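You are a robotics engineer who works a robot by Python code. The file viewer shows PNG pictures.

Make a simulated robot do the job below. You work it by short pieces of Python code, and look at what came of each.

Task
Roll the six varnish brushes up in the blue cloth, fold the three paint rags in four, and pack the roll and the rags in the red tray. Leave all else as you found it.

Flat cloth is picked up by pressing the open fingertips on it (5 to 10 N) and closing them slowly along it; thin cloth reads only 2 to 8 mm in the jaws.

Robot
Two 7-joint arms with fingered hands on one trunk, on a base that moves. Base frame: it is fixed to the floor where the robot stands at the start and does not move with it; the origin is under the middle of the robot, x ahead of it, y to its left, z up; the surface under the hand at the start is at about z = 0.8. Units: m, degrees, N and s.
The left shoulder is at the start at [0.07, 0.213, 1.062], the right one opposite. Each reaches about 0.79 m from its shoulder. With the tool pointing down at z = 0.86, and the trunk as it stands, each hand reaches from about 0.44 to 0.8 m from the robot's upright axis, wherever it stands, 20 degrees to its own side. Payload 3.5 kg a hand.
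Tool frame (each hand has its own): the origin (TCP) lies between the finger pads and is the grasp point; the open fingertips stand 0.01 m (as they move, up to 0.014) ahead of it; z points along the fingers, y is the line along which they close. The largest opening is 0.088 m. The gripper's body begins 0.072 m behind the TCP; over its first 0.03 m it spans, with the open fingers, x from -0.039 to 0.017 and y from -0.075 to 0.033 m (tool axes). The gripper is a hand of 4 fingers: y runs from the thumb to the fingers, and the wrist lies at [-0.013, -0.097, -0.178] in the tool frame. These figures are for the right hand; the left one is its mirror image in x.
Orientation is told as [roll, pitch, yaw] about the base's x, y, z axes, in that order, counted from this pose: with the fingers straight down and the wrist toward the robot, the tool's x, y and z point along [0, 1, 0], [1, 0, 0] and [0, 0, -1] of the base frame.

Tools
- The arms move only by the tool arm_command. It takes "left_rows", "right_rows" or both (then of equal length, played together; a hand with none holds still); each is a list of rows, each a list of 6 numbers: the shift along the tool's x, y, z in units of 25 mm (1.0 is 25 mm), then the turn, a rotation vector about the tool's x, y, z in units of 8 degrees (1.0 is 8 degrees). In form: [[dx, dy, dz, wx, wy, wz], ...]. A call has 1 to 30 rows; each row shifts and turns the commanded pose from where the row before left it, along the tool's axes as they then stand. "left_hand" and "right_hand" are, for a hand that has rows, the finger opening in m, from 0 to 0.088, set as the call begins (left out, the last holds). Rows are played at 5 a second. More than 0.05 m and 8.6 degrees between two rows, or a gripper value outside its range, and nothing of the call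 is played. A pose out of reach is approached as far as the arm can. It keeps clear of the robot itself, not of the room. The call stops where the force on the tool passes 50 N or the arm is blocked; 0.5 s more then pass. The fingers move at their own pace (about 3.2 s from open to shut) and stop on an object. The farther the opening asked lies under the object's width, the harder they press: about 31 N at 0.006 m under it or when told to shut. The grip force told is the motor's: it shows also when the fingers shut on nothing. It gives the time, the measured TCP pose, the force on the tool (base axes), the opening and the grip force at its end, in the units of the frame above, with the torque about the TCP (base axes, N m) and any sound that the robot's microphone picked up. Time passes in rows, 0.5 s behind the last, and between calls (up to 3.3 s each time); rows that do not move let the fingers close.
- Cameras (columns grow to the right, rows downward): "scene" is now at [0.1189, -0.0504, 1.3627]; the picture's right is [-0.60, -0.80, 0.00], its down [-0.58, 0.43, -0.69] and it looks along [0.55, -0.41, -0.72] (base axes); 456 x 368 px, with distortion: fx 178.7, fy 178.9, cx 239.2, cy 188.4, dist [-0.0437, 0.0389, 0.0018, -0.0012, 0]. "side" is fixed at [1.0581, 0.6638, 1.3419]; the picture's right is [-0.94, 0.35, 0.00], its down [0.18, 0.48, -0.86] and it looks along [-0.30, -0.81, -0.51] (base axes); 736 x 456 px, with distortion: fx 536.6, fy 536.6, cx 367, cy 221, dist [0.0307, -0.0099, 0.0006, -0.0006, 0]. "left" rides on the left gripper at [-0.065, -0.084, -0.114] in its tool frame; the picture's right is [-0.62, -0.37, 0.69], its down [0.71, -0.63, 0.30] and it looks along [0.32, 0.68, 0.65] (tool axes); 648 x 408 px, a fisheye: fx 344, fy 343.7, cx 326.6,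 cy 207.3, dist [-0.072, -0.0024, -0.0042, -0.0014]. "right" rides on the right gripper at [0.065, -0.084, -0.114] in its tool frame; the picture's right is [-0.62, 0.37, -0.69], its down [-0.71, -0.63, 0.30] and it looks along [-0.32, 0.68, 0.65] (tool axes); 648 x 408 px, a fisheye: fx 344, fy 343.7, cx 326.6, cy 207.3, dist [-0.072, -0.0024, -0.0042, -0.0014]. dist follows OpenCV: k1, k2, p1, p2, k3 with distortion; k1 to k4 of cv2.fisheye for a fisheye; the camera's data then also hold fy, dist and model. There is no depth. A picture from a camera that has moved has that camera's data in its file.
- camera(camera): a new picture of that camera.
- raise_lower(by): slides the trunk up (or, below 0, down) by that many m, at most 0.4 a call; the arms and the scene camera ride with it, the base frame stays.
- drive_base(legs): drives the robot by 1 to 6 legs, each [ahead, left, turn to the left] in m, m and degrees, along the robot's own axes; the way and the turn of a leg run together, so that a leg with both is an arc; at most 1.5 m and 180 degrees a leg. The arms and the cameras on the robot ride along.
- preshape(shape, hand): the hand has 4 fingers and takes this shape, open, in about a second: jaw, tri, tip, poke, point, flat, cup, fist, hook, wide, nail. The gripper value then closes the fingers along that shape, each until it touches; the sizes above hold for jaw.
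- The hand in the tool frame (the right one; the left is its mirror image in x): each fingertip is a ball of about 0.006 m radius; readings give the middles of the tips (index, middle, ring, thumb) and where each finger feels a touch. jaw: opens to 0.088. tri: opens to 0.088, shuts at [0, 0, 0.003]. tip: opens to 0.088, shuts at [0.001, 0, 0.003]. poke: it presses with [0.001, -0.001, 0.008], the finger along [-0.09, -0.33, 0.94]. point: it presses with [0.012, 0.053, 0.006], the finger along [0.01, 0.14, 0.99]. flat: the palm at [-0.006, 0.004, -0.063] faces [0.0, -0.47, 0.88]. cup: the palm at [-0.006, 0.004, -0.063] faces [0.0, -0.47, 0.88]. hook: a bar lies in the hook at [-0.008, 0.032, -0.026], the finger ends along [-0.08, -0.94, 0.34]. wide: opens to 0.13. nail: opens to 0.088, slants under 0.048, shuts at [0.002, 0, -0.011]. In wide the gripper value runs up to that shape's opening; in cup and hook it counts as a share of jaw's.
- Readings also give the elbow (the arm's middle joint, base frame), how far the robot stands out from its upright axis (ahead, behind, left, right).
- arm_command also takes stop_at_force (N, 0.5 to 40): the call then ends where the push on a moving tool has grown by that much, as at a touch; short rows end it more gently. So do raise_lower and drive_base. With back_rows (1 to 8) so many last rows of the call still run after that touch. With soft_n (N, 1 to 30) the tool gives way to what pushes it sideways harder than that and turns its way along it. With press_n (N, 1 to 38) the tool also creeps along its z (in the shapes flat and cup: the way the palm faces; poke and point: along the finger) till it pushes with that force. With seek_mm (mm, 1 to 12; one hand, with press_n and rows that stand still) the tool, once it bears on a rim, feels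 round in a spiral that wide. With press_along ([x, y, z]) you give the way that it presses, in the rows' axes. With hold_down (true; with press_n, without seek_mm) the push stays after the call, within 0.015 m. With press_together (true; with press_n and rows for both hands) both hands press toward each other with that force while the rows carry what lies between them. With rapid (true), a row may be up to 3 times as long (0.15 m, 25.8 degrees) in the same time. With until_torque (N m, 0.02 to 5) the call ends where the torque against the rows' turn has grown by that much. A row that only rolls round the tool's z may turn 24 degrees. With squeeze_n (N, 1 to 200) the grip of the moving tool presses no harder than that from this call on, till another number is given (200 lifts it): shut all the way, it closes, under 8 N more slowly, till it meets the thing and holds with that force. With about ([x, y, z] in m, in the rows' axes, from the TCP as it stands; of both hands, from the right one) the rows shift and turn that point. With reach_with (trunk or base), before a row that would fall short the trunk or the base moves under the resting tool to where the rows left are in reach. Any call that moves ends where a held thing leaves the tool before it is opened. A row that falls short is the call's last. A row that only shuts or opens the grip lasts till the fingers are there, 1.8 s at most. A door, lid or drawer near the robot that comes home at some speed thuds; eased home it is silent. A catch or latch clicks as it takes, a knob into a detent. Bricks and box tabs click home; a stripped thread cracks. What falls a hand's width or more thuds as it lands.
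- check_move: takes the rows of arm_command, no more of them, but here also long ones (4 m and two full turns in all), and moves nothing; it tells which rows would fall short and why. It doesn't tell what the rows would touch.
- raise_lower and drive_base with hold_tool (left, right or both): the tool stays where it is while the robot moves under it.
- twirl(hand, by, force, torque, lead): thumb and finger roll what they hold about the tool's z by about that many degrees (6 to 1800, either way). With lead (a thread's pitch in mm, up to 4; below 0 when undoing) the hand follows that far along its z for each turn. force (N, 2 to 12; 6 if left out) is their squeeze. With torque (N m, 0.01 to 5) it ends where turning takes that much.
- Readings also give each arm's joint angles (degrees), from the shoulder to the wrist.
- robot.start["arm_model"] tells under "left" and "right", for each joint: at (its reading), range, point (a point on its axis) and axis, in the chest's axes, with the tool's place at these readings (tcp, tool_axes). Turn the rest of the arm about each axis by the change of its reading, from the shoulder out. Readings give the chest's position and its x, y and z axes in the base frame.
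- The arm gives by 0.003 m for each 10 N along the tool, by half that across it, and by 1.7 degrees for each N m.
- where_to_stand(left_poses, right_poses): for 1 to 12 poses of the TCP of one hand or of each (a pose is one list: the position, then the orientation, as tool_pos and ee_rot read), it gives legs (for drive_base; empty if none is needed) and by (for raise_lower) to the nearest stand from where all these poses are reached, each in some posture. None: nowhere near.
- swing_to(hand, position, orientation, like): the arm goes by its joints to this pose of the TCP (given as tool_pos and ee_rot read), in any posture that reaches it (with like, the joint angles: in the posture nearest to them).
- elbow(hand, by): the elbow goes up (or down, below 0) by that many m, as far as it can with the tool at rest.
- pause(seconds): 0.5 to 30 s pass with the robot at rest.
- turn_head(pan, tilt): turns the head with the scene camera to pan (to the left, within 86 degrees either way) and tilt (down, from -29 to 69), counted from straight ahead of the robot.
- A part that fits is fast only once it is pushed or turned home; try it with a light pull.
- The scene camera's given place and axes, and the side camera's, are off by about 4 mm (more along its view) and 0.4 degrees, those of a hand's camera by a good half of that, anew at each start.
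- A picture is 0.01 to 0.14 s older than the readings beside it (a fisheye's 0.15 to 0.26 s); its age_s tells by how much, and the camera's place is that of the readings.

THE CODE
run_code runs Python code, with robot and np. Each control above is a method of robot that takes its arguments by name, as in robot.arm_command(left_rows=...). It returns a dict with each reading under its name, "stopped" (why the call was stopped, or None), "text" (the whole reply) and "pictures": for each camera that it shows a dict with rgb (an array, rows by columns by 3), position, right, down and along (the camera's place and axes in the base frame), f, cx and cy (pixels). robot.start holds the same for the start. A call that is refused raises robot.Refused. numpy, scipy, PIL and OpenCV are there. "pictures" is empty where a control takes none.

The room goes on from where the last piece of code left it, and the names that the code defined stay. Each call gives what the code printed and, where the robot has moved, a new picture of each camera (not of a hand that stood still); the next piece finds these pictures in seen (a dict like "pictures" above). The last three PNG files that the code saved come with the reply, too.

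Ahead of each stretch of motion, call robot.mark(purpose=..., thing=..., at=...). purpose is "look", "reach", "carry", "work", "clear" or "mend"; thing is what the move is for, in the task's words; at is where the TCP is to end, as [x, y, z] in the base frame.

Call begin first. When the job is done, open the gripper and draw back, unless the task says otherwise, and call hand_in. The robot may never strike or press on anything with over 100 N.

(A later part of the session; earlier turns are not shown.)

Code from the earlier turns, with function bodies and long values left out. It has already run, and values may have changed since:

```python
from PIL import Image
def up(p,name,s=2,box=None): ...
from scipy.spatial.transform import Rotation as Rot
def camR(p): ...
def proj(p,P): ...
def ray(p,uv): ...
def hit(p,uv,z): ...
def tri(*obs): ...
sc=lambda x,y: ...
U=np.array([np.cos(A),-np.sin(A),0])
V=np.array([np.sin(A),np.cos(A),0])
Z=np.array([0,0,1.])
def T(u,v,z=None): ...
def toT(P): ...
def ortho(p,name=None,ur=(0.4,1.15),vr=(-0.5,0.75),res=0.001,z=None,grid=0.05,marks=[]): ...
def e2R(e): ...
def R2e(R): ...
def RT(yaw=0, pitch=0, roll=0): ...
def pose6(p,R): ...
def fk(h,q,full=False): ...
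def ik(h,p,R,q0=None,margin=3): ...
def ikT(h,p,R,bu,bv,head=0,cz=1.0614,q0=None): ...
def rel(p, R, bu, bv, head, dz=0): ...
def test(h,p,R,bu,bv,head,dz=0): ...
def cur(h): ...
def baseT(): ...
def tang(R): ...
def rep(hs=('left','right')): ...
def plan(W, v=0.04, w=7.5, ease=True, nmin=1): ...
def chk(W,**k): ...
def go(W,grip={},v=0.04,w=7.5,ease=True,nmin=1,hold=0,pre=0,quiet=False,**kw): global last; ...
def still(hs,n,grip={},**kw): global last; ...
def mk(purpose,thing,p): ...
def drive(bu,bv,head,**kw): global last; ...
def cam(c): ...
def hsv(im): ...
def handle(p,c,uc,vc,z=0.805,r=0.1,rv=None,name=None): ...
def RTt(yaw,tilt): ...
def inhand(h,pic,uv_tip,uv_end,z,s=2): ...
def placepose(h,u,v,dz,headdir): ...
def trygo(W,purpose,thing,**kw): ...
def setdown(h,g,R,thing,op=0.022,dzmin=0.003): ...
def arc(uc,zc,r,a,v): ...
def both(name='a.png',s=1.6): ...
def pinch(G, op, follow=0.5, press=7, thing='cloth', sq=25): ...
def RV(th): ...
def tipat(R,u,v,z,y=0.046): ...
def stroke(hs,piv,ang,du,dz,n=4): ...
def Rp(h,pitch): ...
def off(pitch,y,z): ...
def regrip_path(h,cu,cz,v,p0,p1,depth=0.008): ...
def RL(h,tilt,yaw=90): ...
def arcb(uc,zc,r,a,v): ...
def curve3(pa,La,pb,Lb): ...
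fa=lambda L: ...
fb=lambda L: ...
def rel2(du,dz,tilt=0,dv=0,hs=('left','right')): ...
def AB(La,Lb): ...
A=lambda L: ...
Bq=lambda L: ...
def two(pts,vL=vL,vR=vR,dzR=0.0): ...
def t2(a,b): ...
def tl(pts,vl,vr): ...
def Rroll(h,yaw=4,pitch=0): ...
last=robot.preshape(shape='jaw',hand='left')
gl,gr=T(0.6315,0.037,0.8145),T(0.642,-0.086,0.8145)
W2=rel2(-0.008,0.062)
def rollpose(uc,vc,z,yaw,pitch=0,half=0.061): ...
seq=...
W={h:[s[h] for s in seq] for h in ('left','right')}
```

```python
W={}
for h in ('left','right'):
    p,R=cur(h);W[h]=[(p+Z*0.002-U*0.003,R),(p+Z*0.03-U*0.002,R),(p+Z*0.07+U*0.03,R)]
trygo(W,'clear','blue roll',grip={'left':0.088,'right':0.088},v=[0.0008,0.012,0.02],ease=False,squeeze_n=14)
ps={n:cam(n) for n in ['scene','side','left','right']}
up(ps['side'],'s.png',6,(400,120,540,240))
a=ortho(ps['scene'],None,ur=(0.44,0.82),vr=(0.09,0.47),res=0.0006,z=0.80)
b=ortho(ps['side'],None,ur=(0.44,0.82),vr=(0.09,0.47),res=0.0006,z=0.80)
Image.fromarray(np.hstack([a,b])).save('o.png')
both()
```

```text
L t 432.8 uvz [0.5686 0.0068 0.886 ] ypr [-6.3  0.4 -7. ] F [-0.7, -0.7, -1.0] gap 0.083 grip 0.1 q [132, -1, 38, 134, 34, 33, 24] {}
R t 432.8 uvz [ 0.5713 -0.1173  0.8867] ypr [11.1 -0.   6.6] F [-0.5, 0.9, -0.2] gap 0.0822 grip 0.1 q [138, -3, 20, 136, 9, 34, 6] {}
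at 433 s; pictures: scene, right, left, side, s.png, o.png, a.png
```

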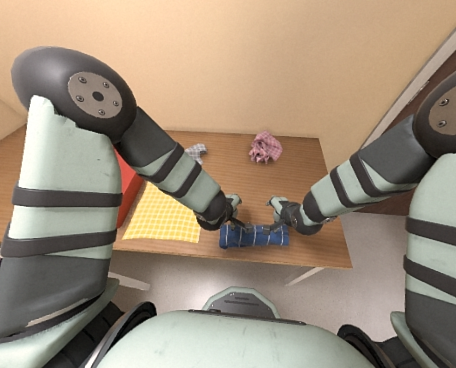

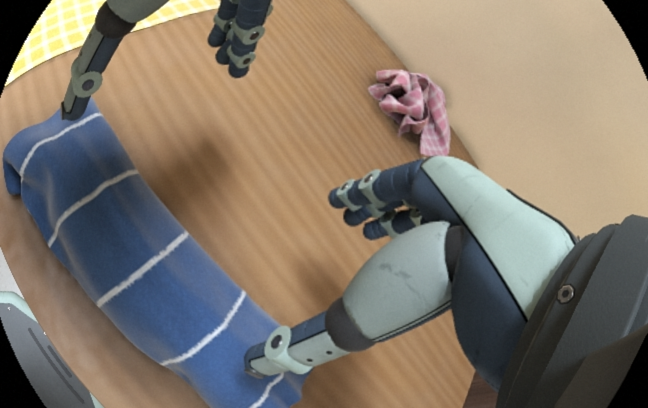

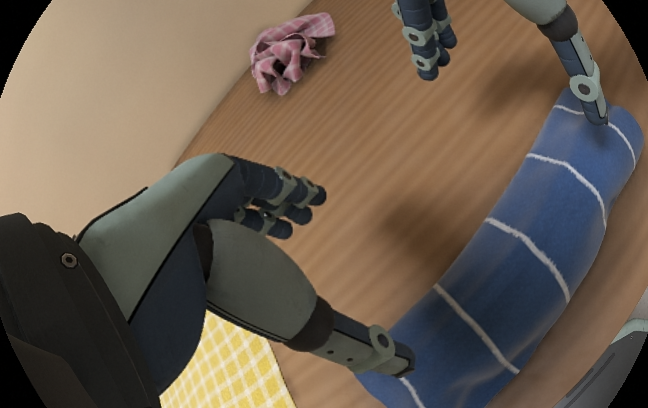

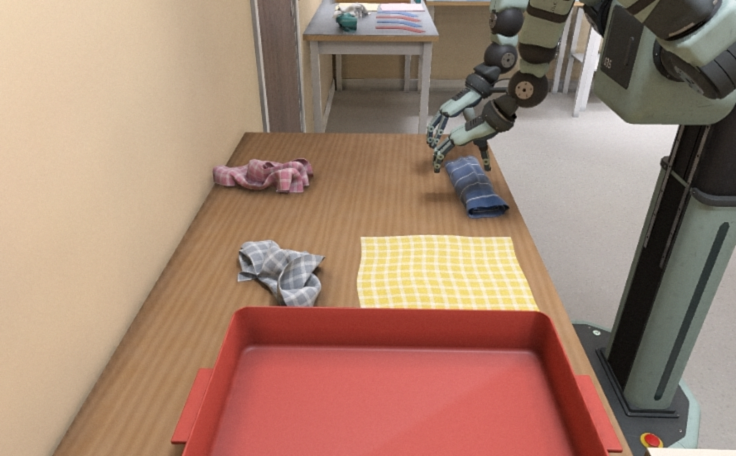

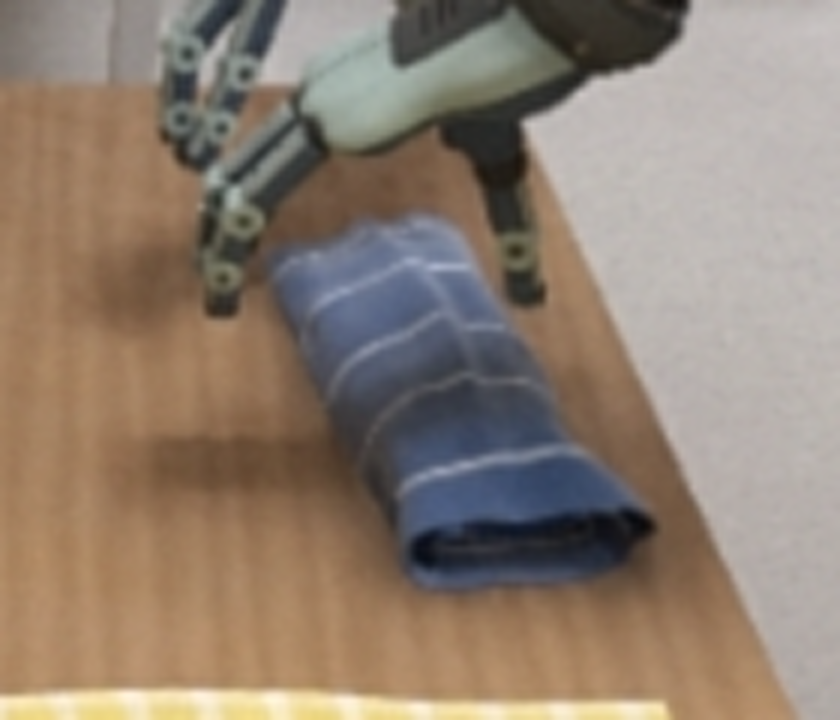

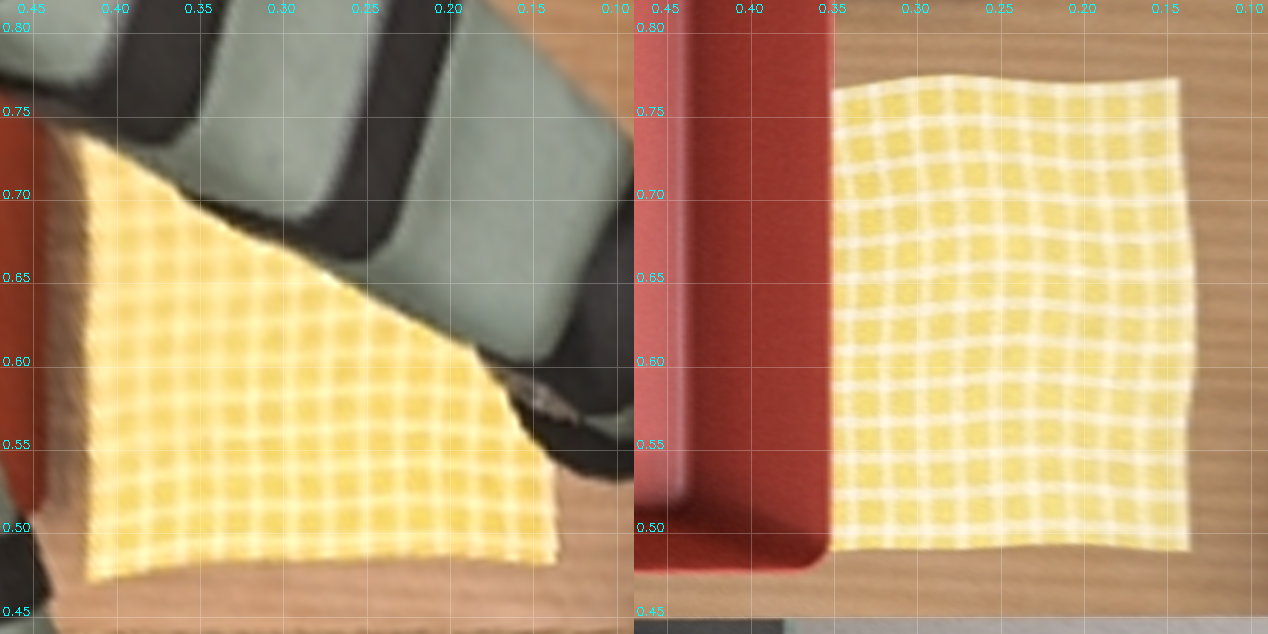

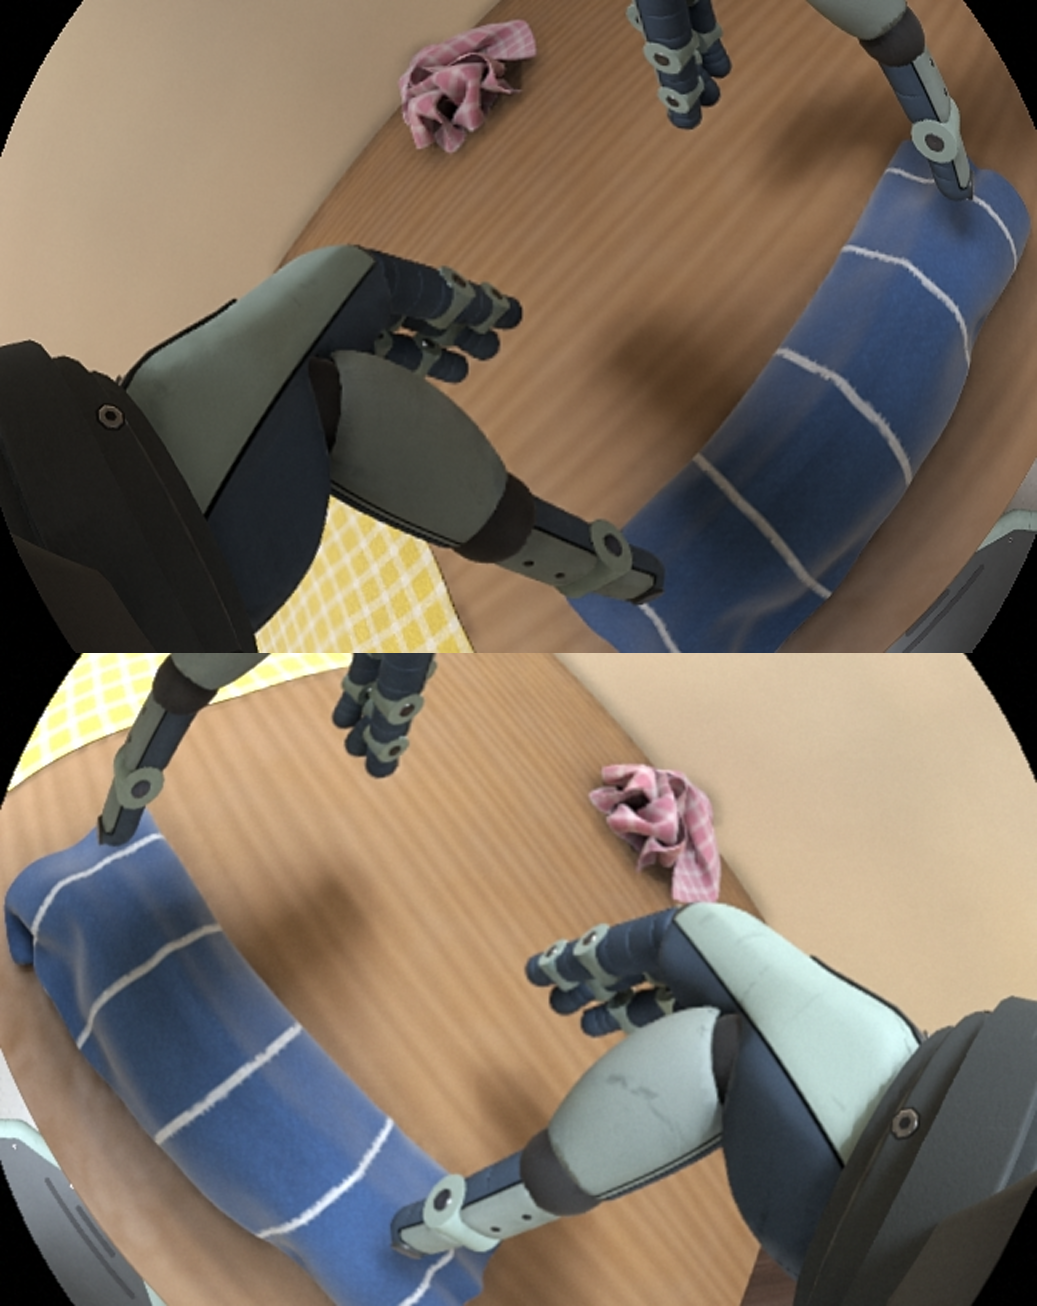

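```python
mk('reach','yellow rag',T(0.52,0.277,0.85))
drive(0.185,0.225,0)
last=robot.preshape(shape='tri',hand='right');last=robot.preshape(shape='tri',hand='left')
rep()
Ll,Lr=RT(-90),RT(90)
W={'left':[(T(0.555,0.29,0.875),RT(-50)),(T(0.521,0.277,0.845),Ll)],'right':[(T(0.68,0.19,0.885),RT(50)),(T(0.733,0.281,0.845),Lr)]}
trygo(W,'reach','yellow rag',grip={'left':0.034,'right':0.034},v=0.025)
ps={n:cam(n) for n in ['scene','side','left','right']}
a=ortho(ps['left'],None,ur=(0.44,0.82),vr=(0.09,0.47),res=0.0006,z=0.80,grid=0.02)
b=ortho(ps['right'],None,ur=(0.44,0.82),vr=(0.09,0.47),res=0.0006,z=0.80,grid=0.02)
Image.fromarray(np.hstack([a,b])).save('o.png')
ortho(ps['scene'],'o2.png',ur=(0.44,0.82),vr=(0.09,0.47),res=0.0006,z=0.80,grid=0.02)
```

```text
base [ 0.1845  0.2216 -0.4   ] None chest z 1.148
L t 437.1 uvz [0.5915 0.2633 0.8855] ypr [-6.6  0.4 -7. ] F [-0.5, -0.7, -0.7] gap 0.0812 grip 0.0 q [132, -1, 38, 134, 34, 33, 24] {}
R t 437.1 uvz [0.5929 0.1393 0.8866] ypr [10.8 -0.   6.8] F [-0.9, 1.0, 0.2] gap 0.0816 grip 0.0 q [138, -2, 20, 136, 9, 34, 6] {}
L t 440.9 uvz [0.5213 0.2767 0.8451] ypr [-90.1   0.1  -0.3] F [-0.7, -0.6, -0.7] gap 0.0346 grip 0.0 q [121, 24, 26, 129, -3, 1, -95] {}
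R t 440.9 uvz [0.7335 0.2822 0.8448] ypr [90.1 -0.3  0.2] F [-1.2, 0.8, 0.3] gap 0.0336 grip 0.1 q [104, -9, 18, 59, -26, -35, -62] {}
at 441 s; pictures: scene, right, left, side, o.png, o2.png
```

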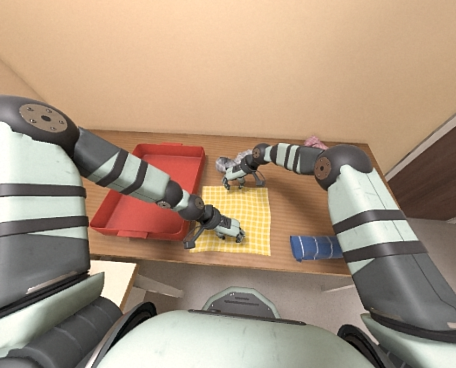

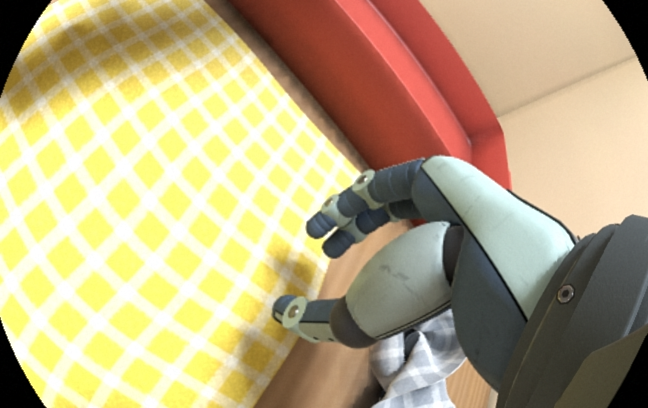

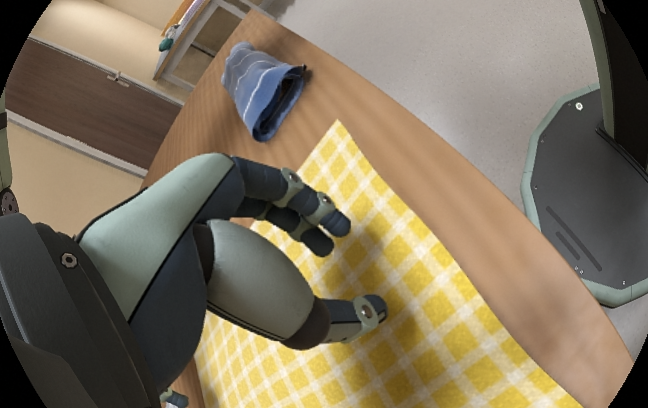

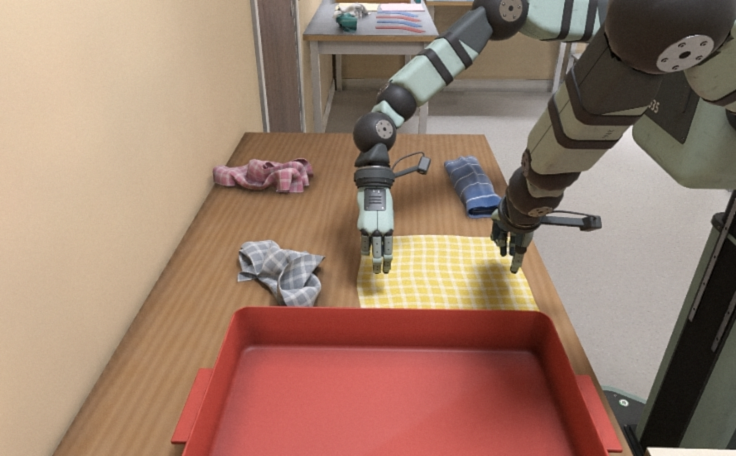

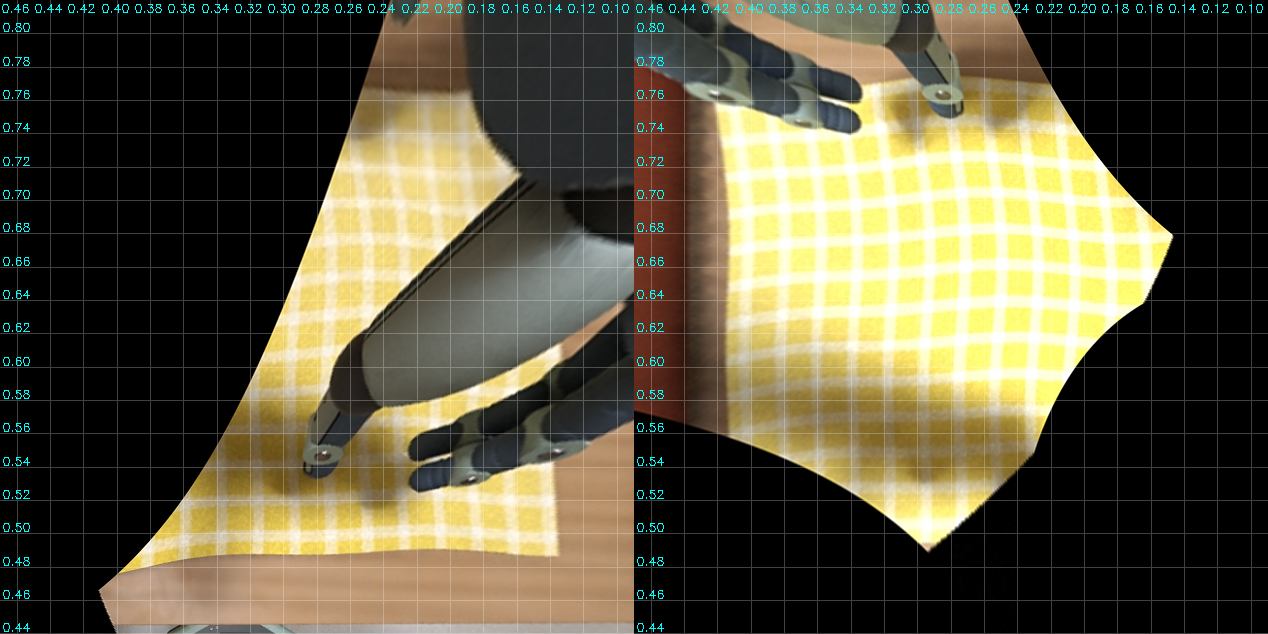

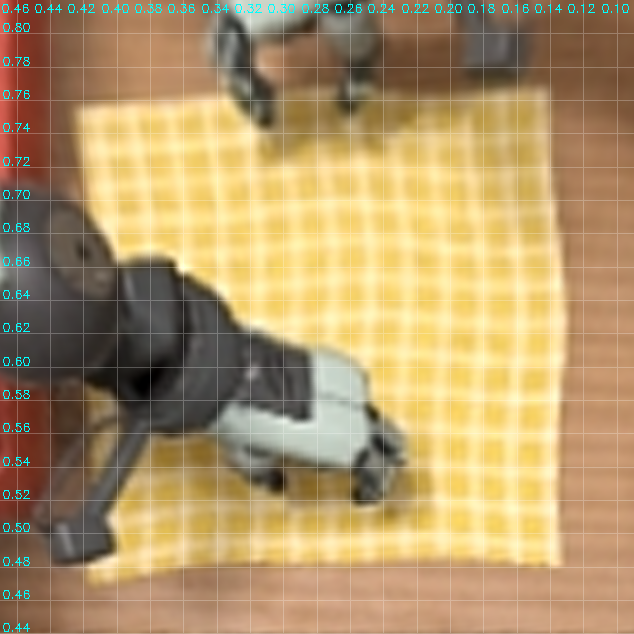

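```python
G={'left':(T(0.521,0.276,0.8112),Ll),'right':(T(0.738,0.2795,0.8112),Lr)}
mk('work','yellow rag: pinch its middle line',G['left'][0])
go({h:[(G[h][0]+Z*0.01,G[h][1])] for h in G},v=0.012,quiet=True)
pinch(G,0.034,follow=0.0,press=6,sq=14)
W={'left':[(T(0.521,0.276,0.835),Ll),(T(0.535,0.279,0.91),Ll),(T(0.54,0.282,0.962),Ll)],'right':[(T(0.739,0.2795,0.835),Lr),(T(0.754,0.281,0.91),Lr),(T(0.759,0.282,0.962),Lr)]}
trygo(W,'work','yellow rag: first fold',v=[0.008,0.018,0.018])
ps={n:cam(n) for n in ['scene','side','left','right']}
up(ps['side'],'s.png',4,(330,130,580,330))
both()
```

```text
L t 444.2 uvz [0.5204 0.2765 0.809 ] ypr [-89.7  -0.1   0.2] F [-0.4, 0.4, 9.3] gap 0.033 grip 0.1 q [113, 23, 25, 125, -4, 4, -98] {}
R t 444.2 uvz [0.738  0.2798 0.8085] ypr [89.7  0.2 -0.1] F [-1.8, 0.1, 7.9] gap 0.0352 grip 0.0 q [97, -9, 17, 52, -26, -35, -63] {}
L t 448.3 uvz [0.5212 0.2753 0.8102] ypr [-89.7  -0.    0.3] F [0.8, -2.4, 3.4] gap 0.0 grip 14.4 q [114, 23, 25, 125, -4, 4, -98] {}
R t 448.3 uvz [0.7379 0.2797 0.8103] ypr [89.7  0.3 -0.1] F [-2.2, 0.3, 7.5] gap 0.0 grip 13.9 q [97, -9, 17, 53, -26, -34, -63] {}
left [[-0.01, -0.0006, 0.0028], [0.0044, 0.003, 0.0039], [0.0214, -0.0038, -0.0552], [-0.0002, -0.0085, 0.0039]]
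right [[0.008, 0.0014, 0.0036], [-0.0067, 0.001, 0.0053], [-0.0207, -0.0032, -0.0551], [0.0009, -0.0072, 0.0041]]
L t 451.0 uvz [0.5403 0.2828 0.9598] ypr [-90.1  -0.   -0.4] F [2.4, -2.1, -1.3] gap 0.0 grip 14.5 q [143, 28, 28, 130, 2, -17, -83] {}
R t 451.0 uvz [0.7584 0.2824 0.9586] ypr [90.1 -0.3  0.2] F [-3.9, 2.3, -0.2] gap 0.0 grip 14.2 q [113, -7, 22, 54, -27, -48, -54] {}
at 452 s; pictures: scene, right, left, side, s.png, a.png
```

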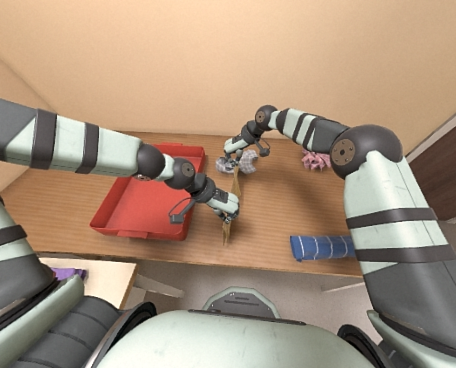

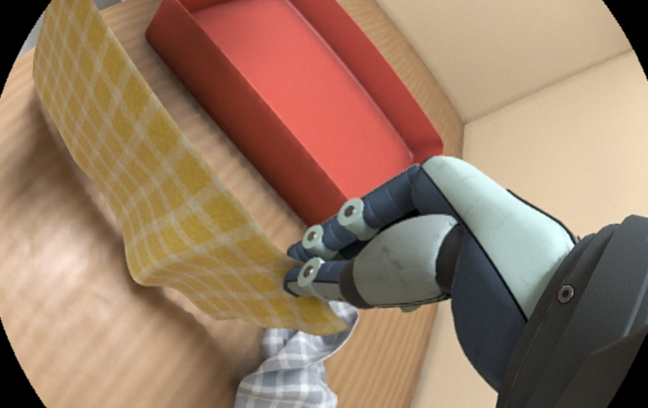

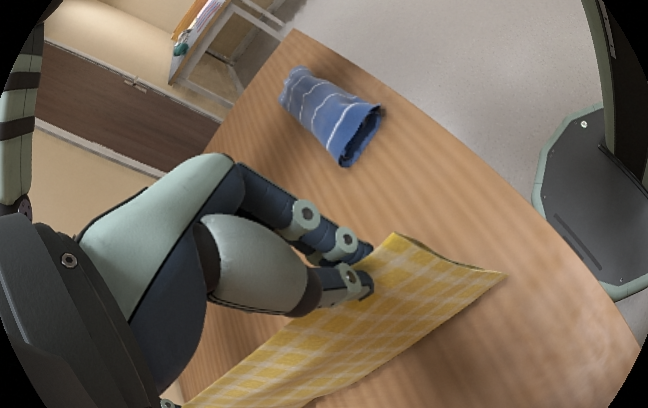

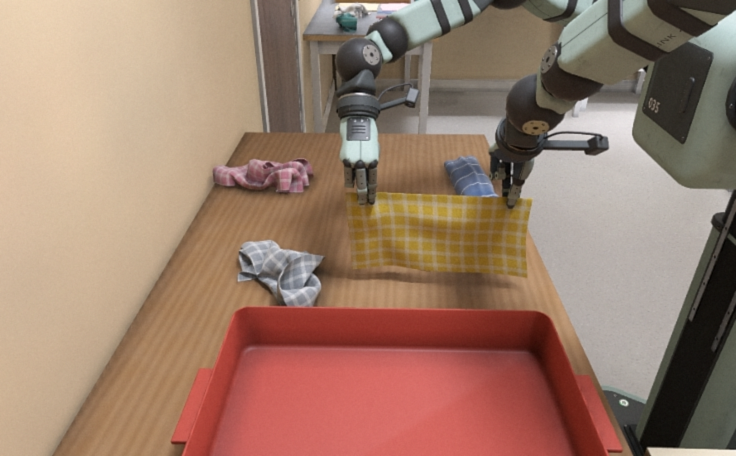

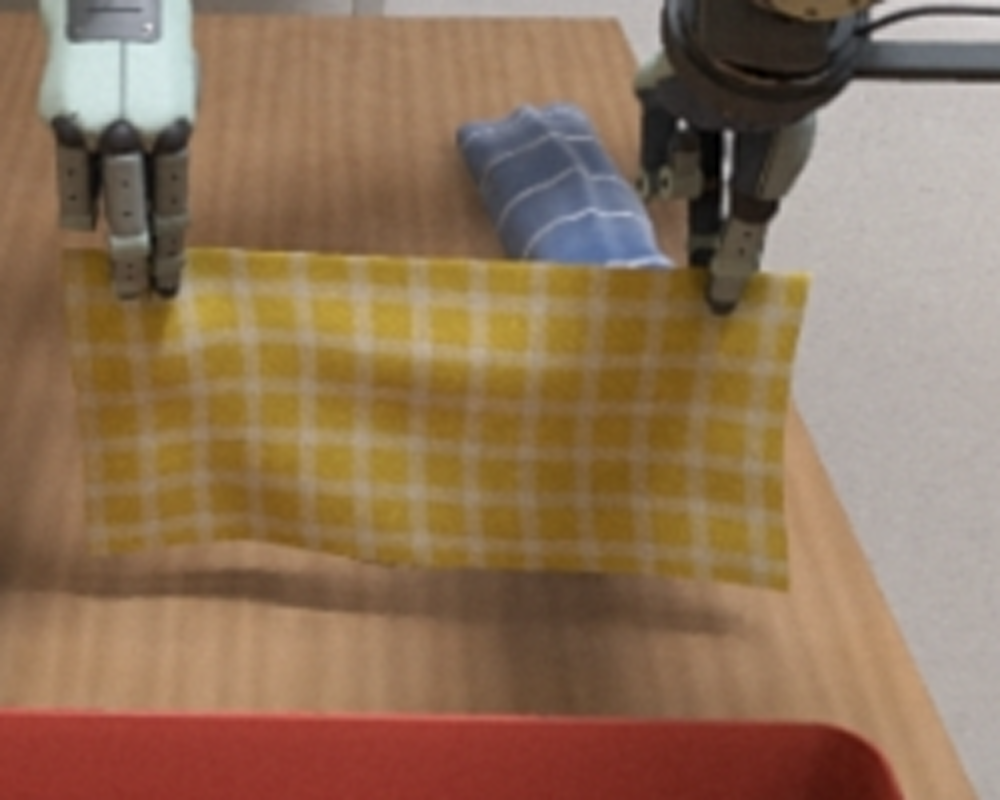

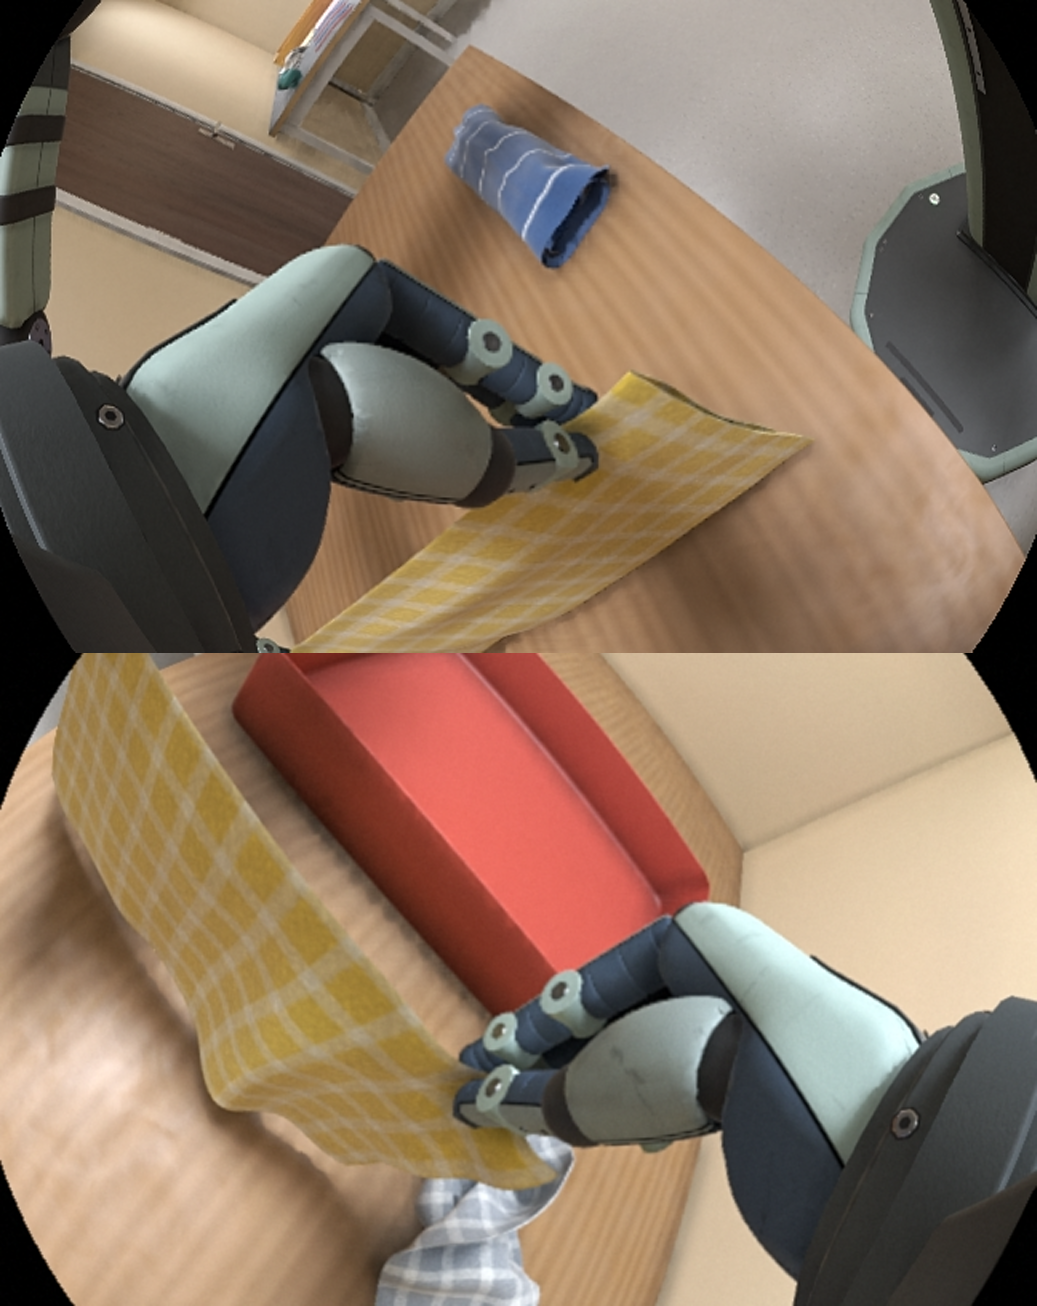

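```python
def RU(a): return Rot.from_rotvec(U*np.radians(a)).as_matrix()
def tand(pts,uL,uR,aL=32,aR=22):
    # laying toward -v: wrists swing to -v
    return {'left':[(T(uL,v,z),RU(aL*s)@Ll) for v,z,s in pts],'right':[(T(uR,v,z),RU(aR*s)@Lr) for v,z,s in pts]}
print(toT(RU(30)@np.array([0,0,1.])))
W=tand([(0.292,0.942,0.05),(0.272,0.912,0.25),(0.238,0.872,0.55),(0.200,0.838,0.85),(0.166,0.820,1.0)],0.545,0.7625)
trygo(W,'work','yellow rag: first fold',v=[0.014,0.016,0.016,0.014,0.010])
up(cam('side'),'s0.png',4,(330,160,580,330))
both()
```

```text
[-0.    -0.5    0.866]
L t 455.2 uvz [0.5456 0.1657 0.8191] ypr [-89.5 -32.3   0.1] F [1.6, -3.0, -0.4] gap 0.0 grip 13.9 q [117, -18, 45, 97, 30, -17, -63] {}
R t 455.2 uvz [0.7634 0.1631 0.8183] ypr [89.8 22.  -0.1] F [-3.1, 2.3, 0.4] gap 0.0 grip 14.0 q [82, 14, 32, 39, -46, -50, -70] {}
at 455 s; pictures: scene, right, left, side, s0.png, a.png
```

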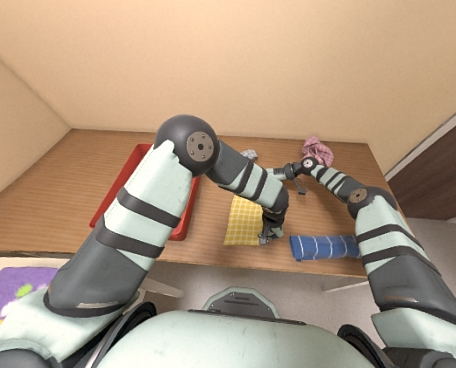

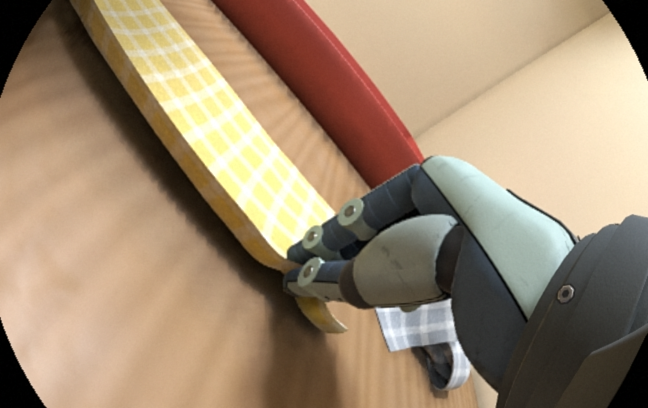

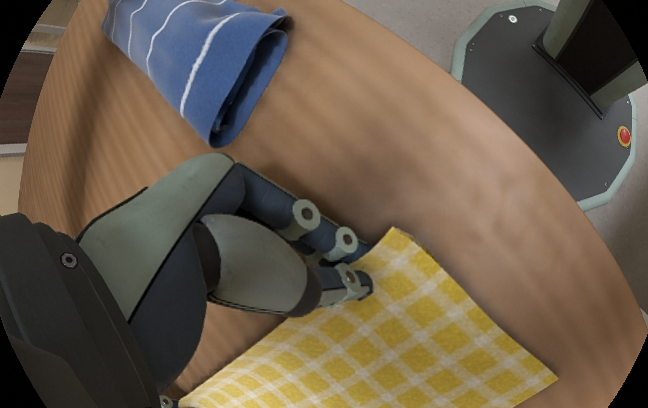

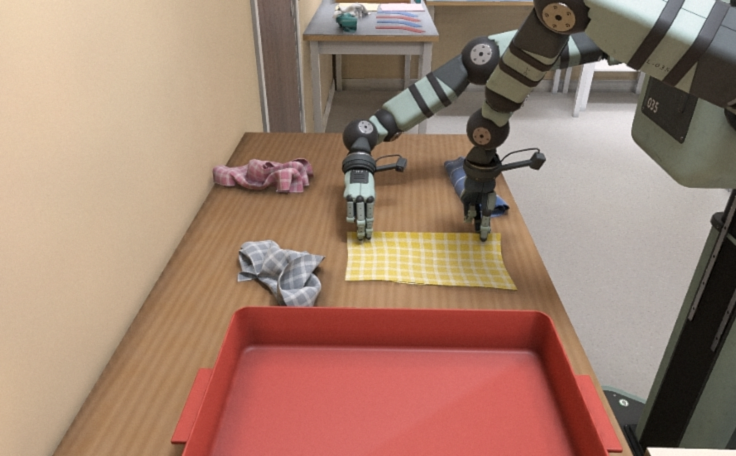

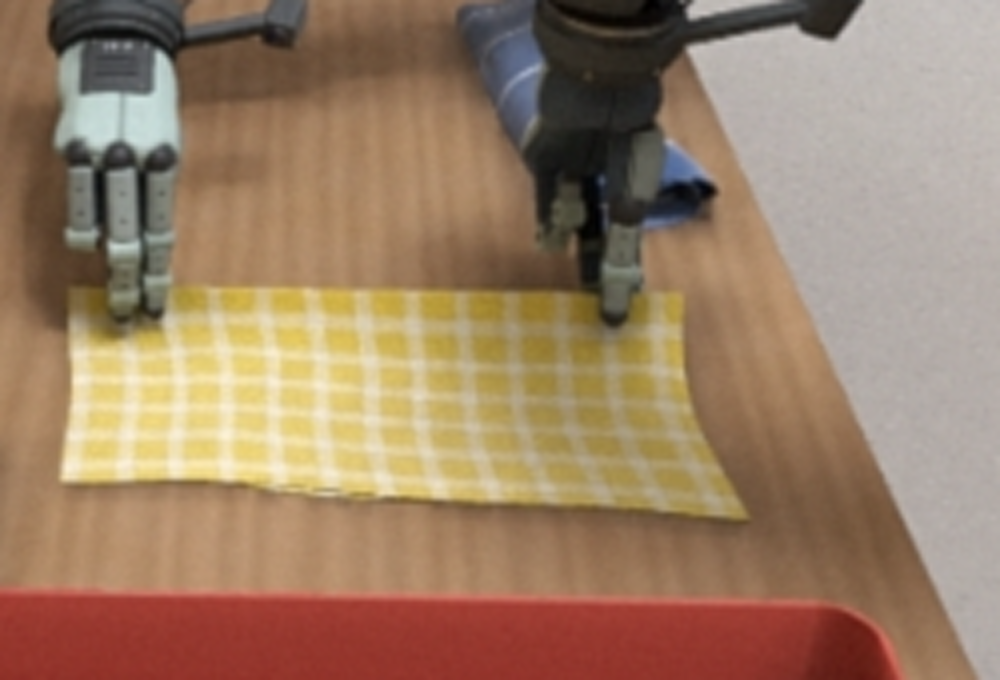

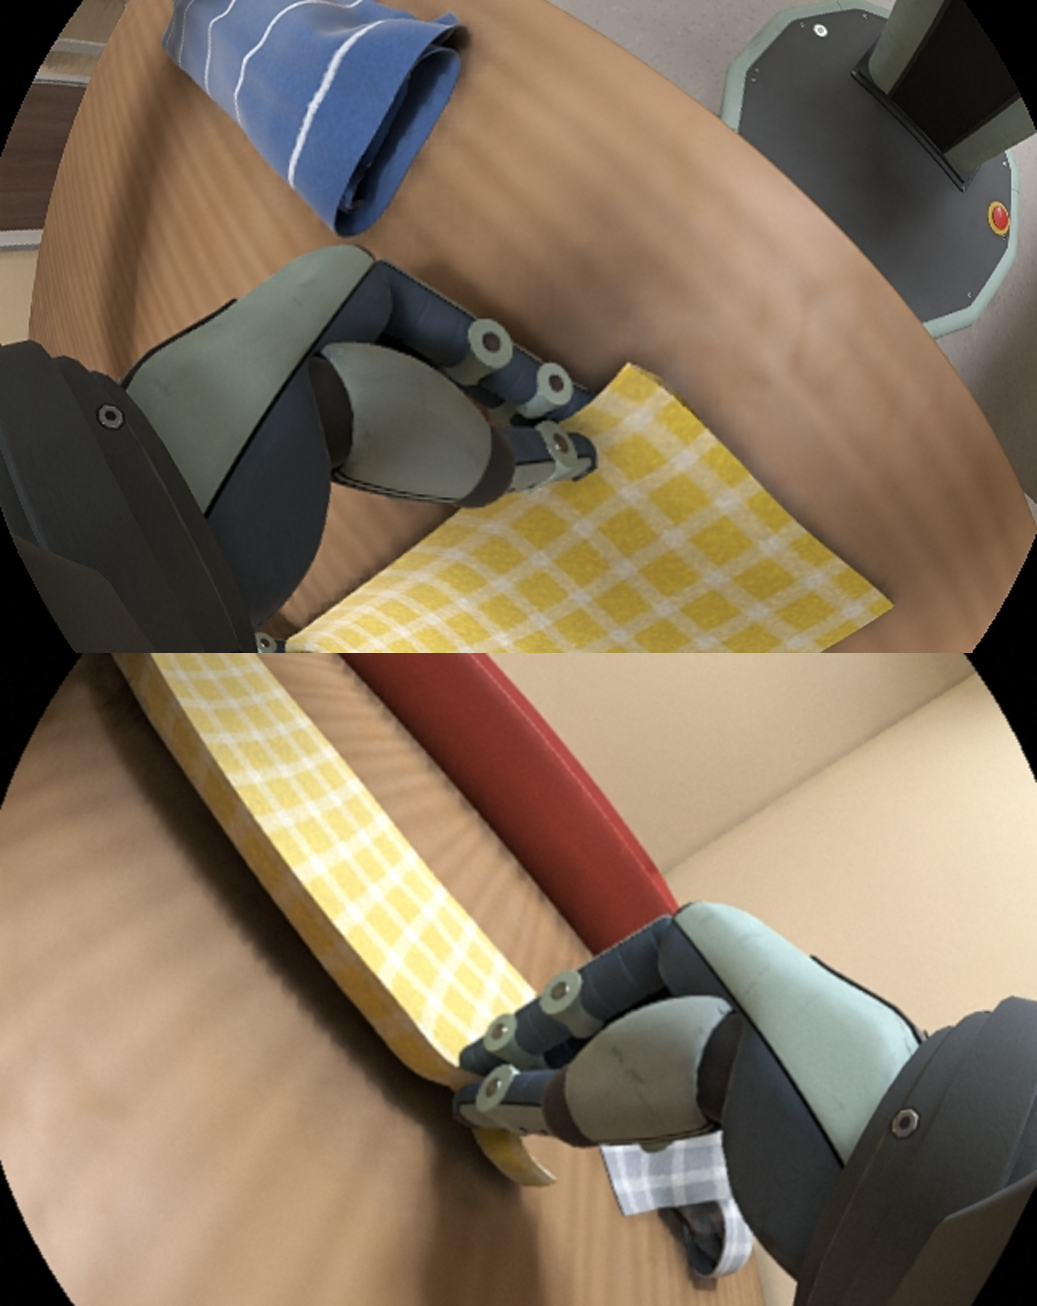

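```python
W={}
for h in ('left','right'):
    p,R=cur(h);W[h]=[(p-V*0.003+Z*0.001,R),(p-V*0.016+Z*0.018,R),(p-V*0.012+Z*0.05,RU(-12)@R)]
trygo(W,'clear','yellow rag',grip={'left':0.02,'right':0.02},v=[0.001,0.012,0.018],ease=False)
up(cam('side'),'s0.png',4,(330,160,580,330))
W={'left':[(T(0.585,0.255,0.88),RT(-55)),(T(0.653,0.283,0.85),Rroll('left',0))],'right':[(T(0.72,0.14,0.88),RT(58)),(T(0.653,0.163,0.85),Rroll('right',-2))]}
trygo(W,'reach','yellow rag',grip={'left':0.034,'right':0.034},v=0.025)
ps={n:cam(n) for n in ['scene','side','left','right']}
ims=[ortho(ps[n],None,ur=(0.48,0.84),vr=(0.11,0.35),res=0.0006,z=0.801,grid=0.02) for n in ('left','right','side','scene')]
Image.fromarray(np.hstack(ims)).save('o.png')
```

```text
L t 458.5 uvz [0.5448 0.1561 0.8688] ypr [-90.  -20.2  -0.1] F [-0.9, -1.2, -0.6] gap 0.0208 grip 0.0 q [118, -4, 54, 106, 30, -11, -67] {}
R t 458.5 uvz [0.7628 0.1557 0.8697] ypr [90.2 10.4  0. ] F [-0.4, 0.8, 0.2] gap 0.0216 grip 0.0 q [101, 10, 16, 56, -43, -44, -66] {}
L t 462.2 uvz [0.6539 0.2819 0.8508] ypr [-7.   0.3 -7. ] F [-0.8, -0.2, -1.0] gap 0.0334 grip 0.1 q [112, 20, 47, 120, 41, 34, -4] {}
R t 462.2 uvz [0.6536 0.1618 0.8491] ypr [7.9 0.1 6.9] F [-0.6, 0.8, 0.4] gap 0.0344 grip 0.0 q [127, -5, 22, 119, 13, 29, 8] {}
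at 462 s; pictures: scene, right, left, side, s0.png, o.png
```

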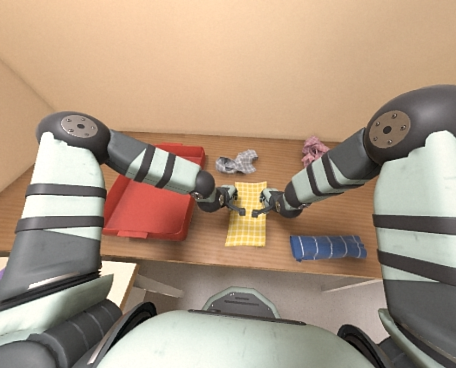

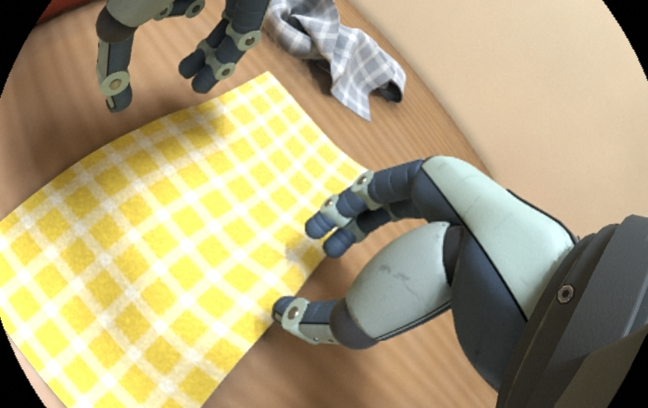

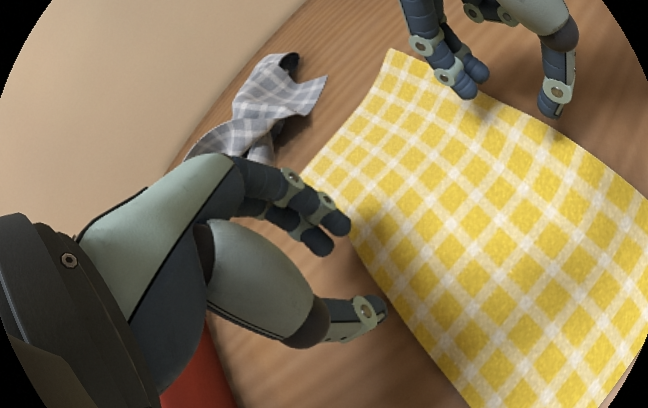

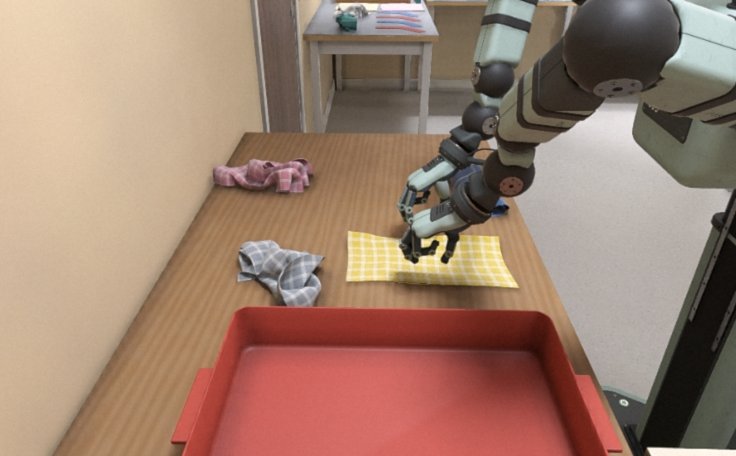

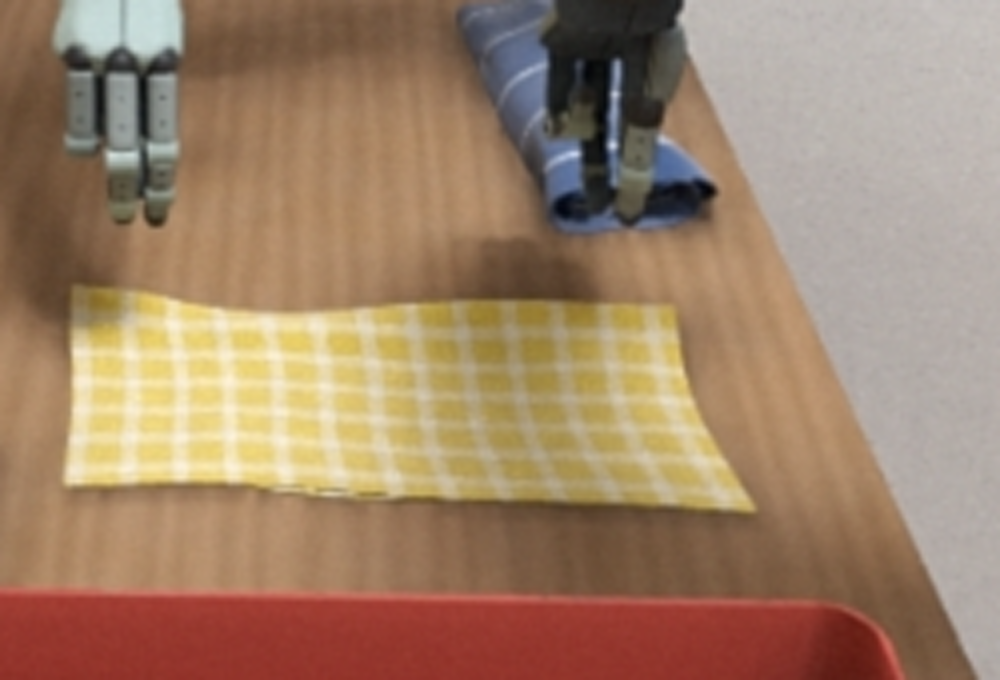

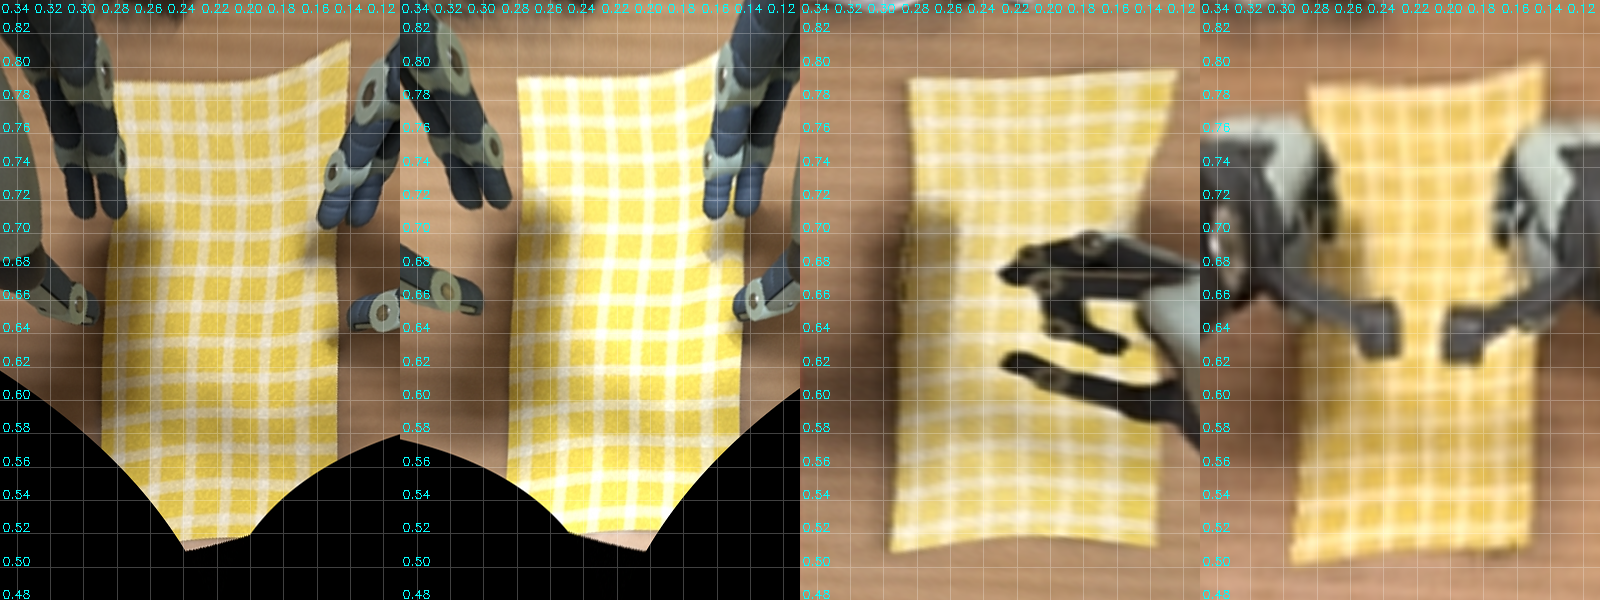

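```python
Fl,Fr=Rroll('left',-2),Rroll('right',-1)
G={'left':(T(0.650,0.270,0.8125),Fl),'right':(T(0.656,0.162,0.8125),Fr)}
if trygo({h:[(G[h][0]+Z*0.01,G[h][1])] for h in G},'work','yellow rag: pinch the middle of the strip',v=0.012):
    pinch(G,0.034,follow=0.0,press=7,sq=14)
    W={h:[(cur(h)[0]+Z*0.03,G[h][1])] for h in G}
    trygo(W,'work','yellow rag: second fold',v=0.008)
up(cam('side'),'s.png',4,(330,160,580,330))
both()
```

```text
L t 463.3 uvz [0.6489 0.2696 0.8223] ypr [-8.9  0.1 -7.1] F [-0.4, -0.3, -0.7] gap 0.0334 grip 0.1 q [108, 17, 46, 117, 37, 37, -7] {}
R t 463.3 uvz [0.6554 0.1618 0.8223] ypr [8.7 0.1 6.9] F [-0.4, 0.7, 0.2] gap 0.0344 grip 0.1 q [122, -5, 20, 116, 11, 31, 6] {}
L t 465.4 uvz [0.6505 0.2698 0.8099] ypr [-8.9  0.1 -6.7] F [-0.3, 0.2, 7.9] gap 0.0348 grip 0.1 q [106, 16, 45, 115, 35, 38, -9] {}
R t 465.4 uvz [0.6573 0.1625 0.8107] ypr [9.2 0.4 6.8] F [-0.3, 0.2, 7.8] gap 0.0328 grip 0.1 q [119, -6, 19, 114, 10, 32, 4] {}
L t 469.1 uvz [0.6507 0.2675 0.8112] ypr [-8.8  0.3 -7. ] F [-0.3, -4.3, 6.3] gap 0.004 grip 14.1 q [106, 16, 45, 115, 35, 38, -8] {}
R t 469.1 uvz [0.6572 0.1644 0.8104] ypr [9.3 0.4 7.1] F [1.3, 3.4, 8.1] gap 0.0 grip 13.8 q [119, -6, 19, 114, 10, 32, 4] {}
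left [[-0.0077, 0.0059, 0.0045], [0.0082, 0.0076, 0.0012], [0.0214, -0.0036, -0.055], [-0.0005, -0.0027, 0.001]]
right [[0.0086, 0.0031, 0.0037], [-0.0073, 0.0073, 0.003], [-0.0214, -0.0041, -0.0557], [0.0019, -0.0068, 0.0023]]
L t 470.3 uvz [0.6501 0.2681 0.8369] ypr [-9.3 -0.3 -6.8] F [-1.4, -3.5, -1.2] gap 0.0016 grip 14.4 q [110, 17, 46, 118, 38, 34, -6] {}
R t 470.3 uvz [0.656  0.1639 0.8369] ypr [ 8.8 -0.5  7. ] F [0.4, 4.0, 0.1] gap 0.0 grip 13.4 q [125, -5, 21, 117, 11, 29, 6] {}
at 470 s; pictures: scene, right, left, side, s.png, a.png
```

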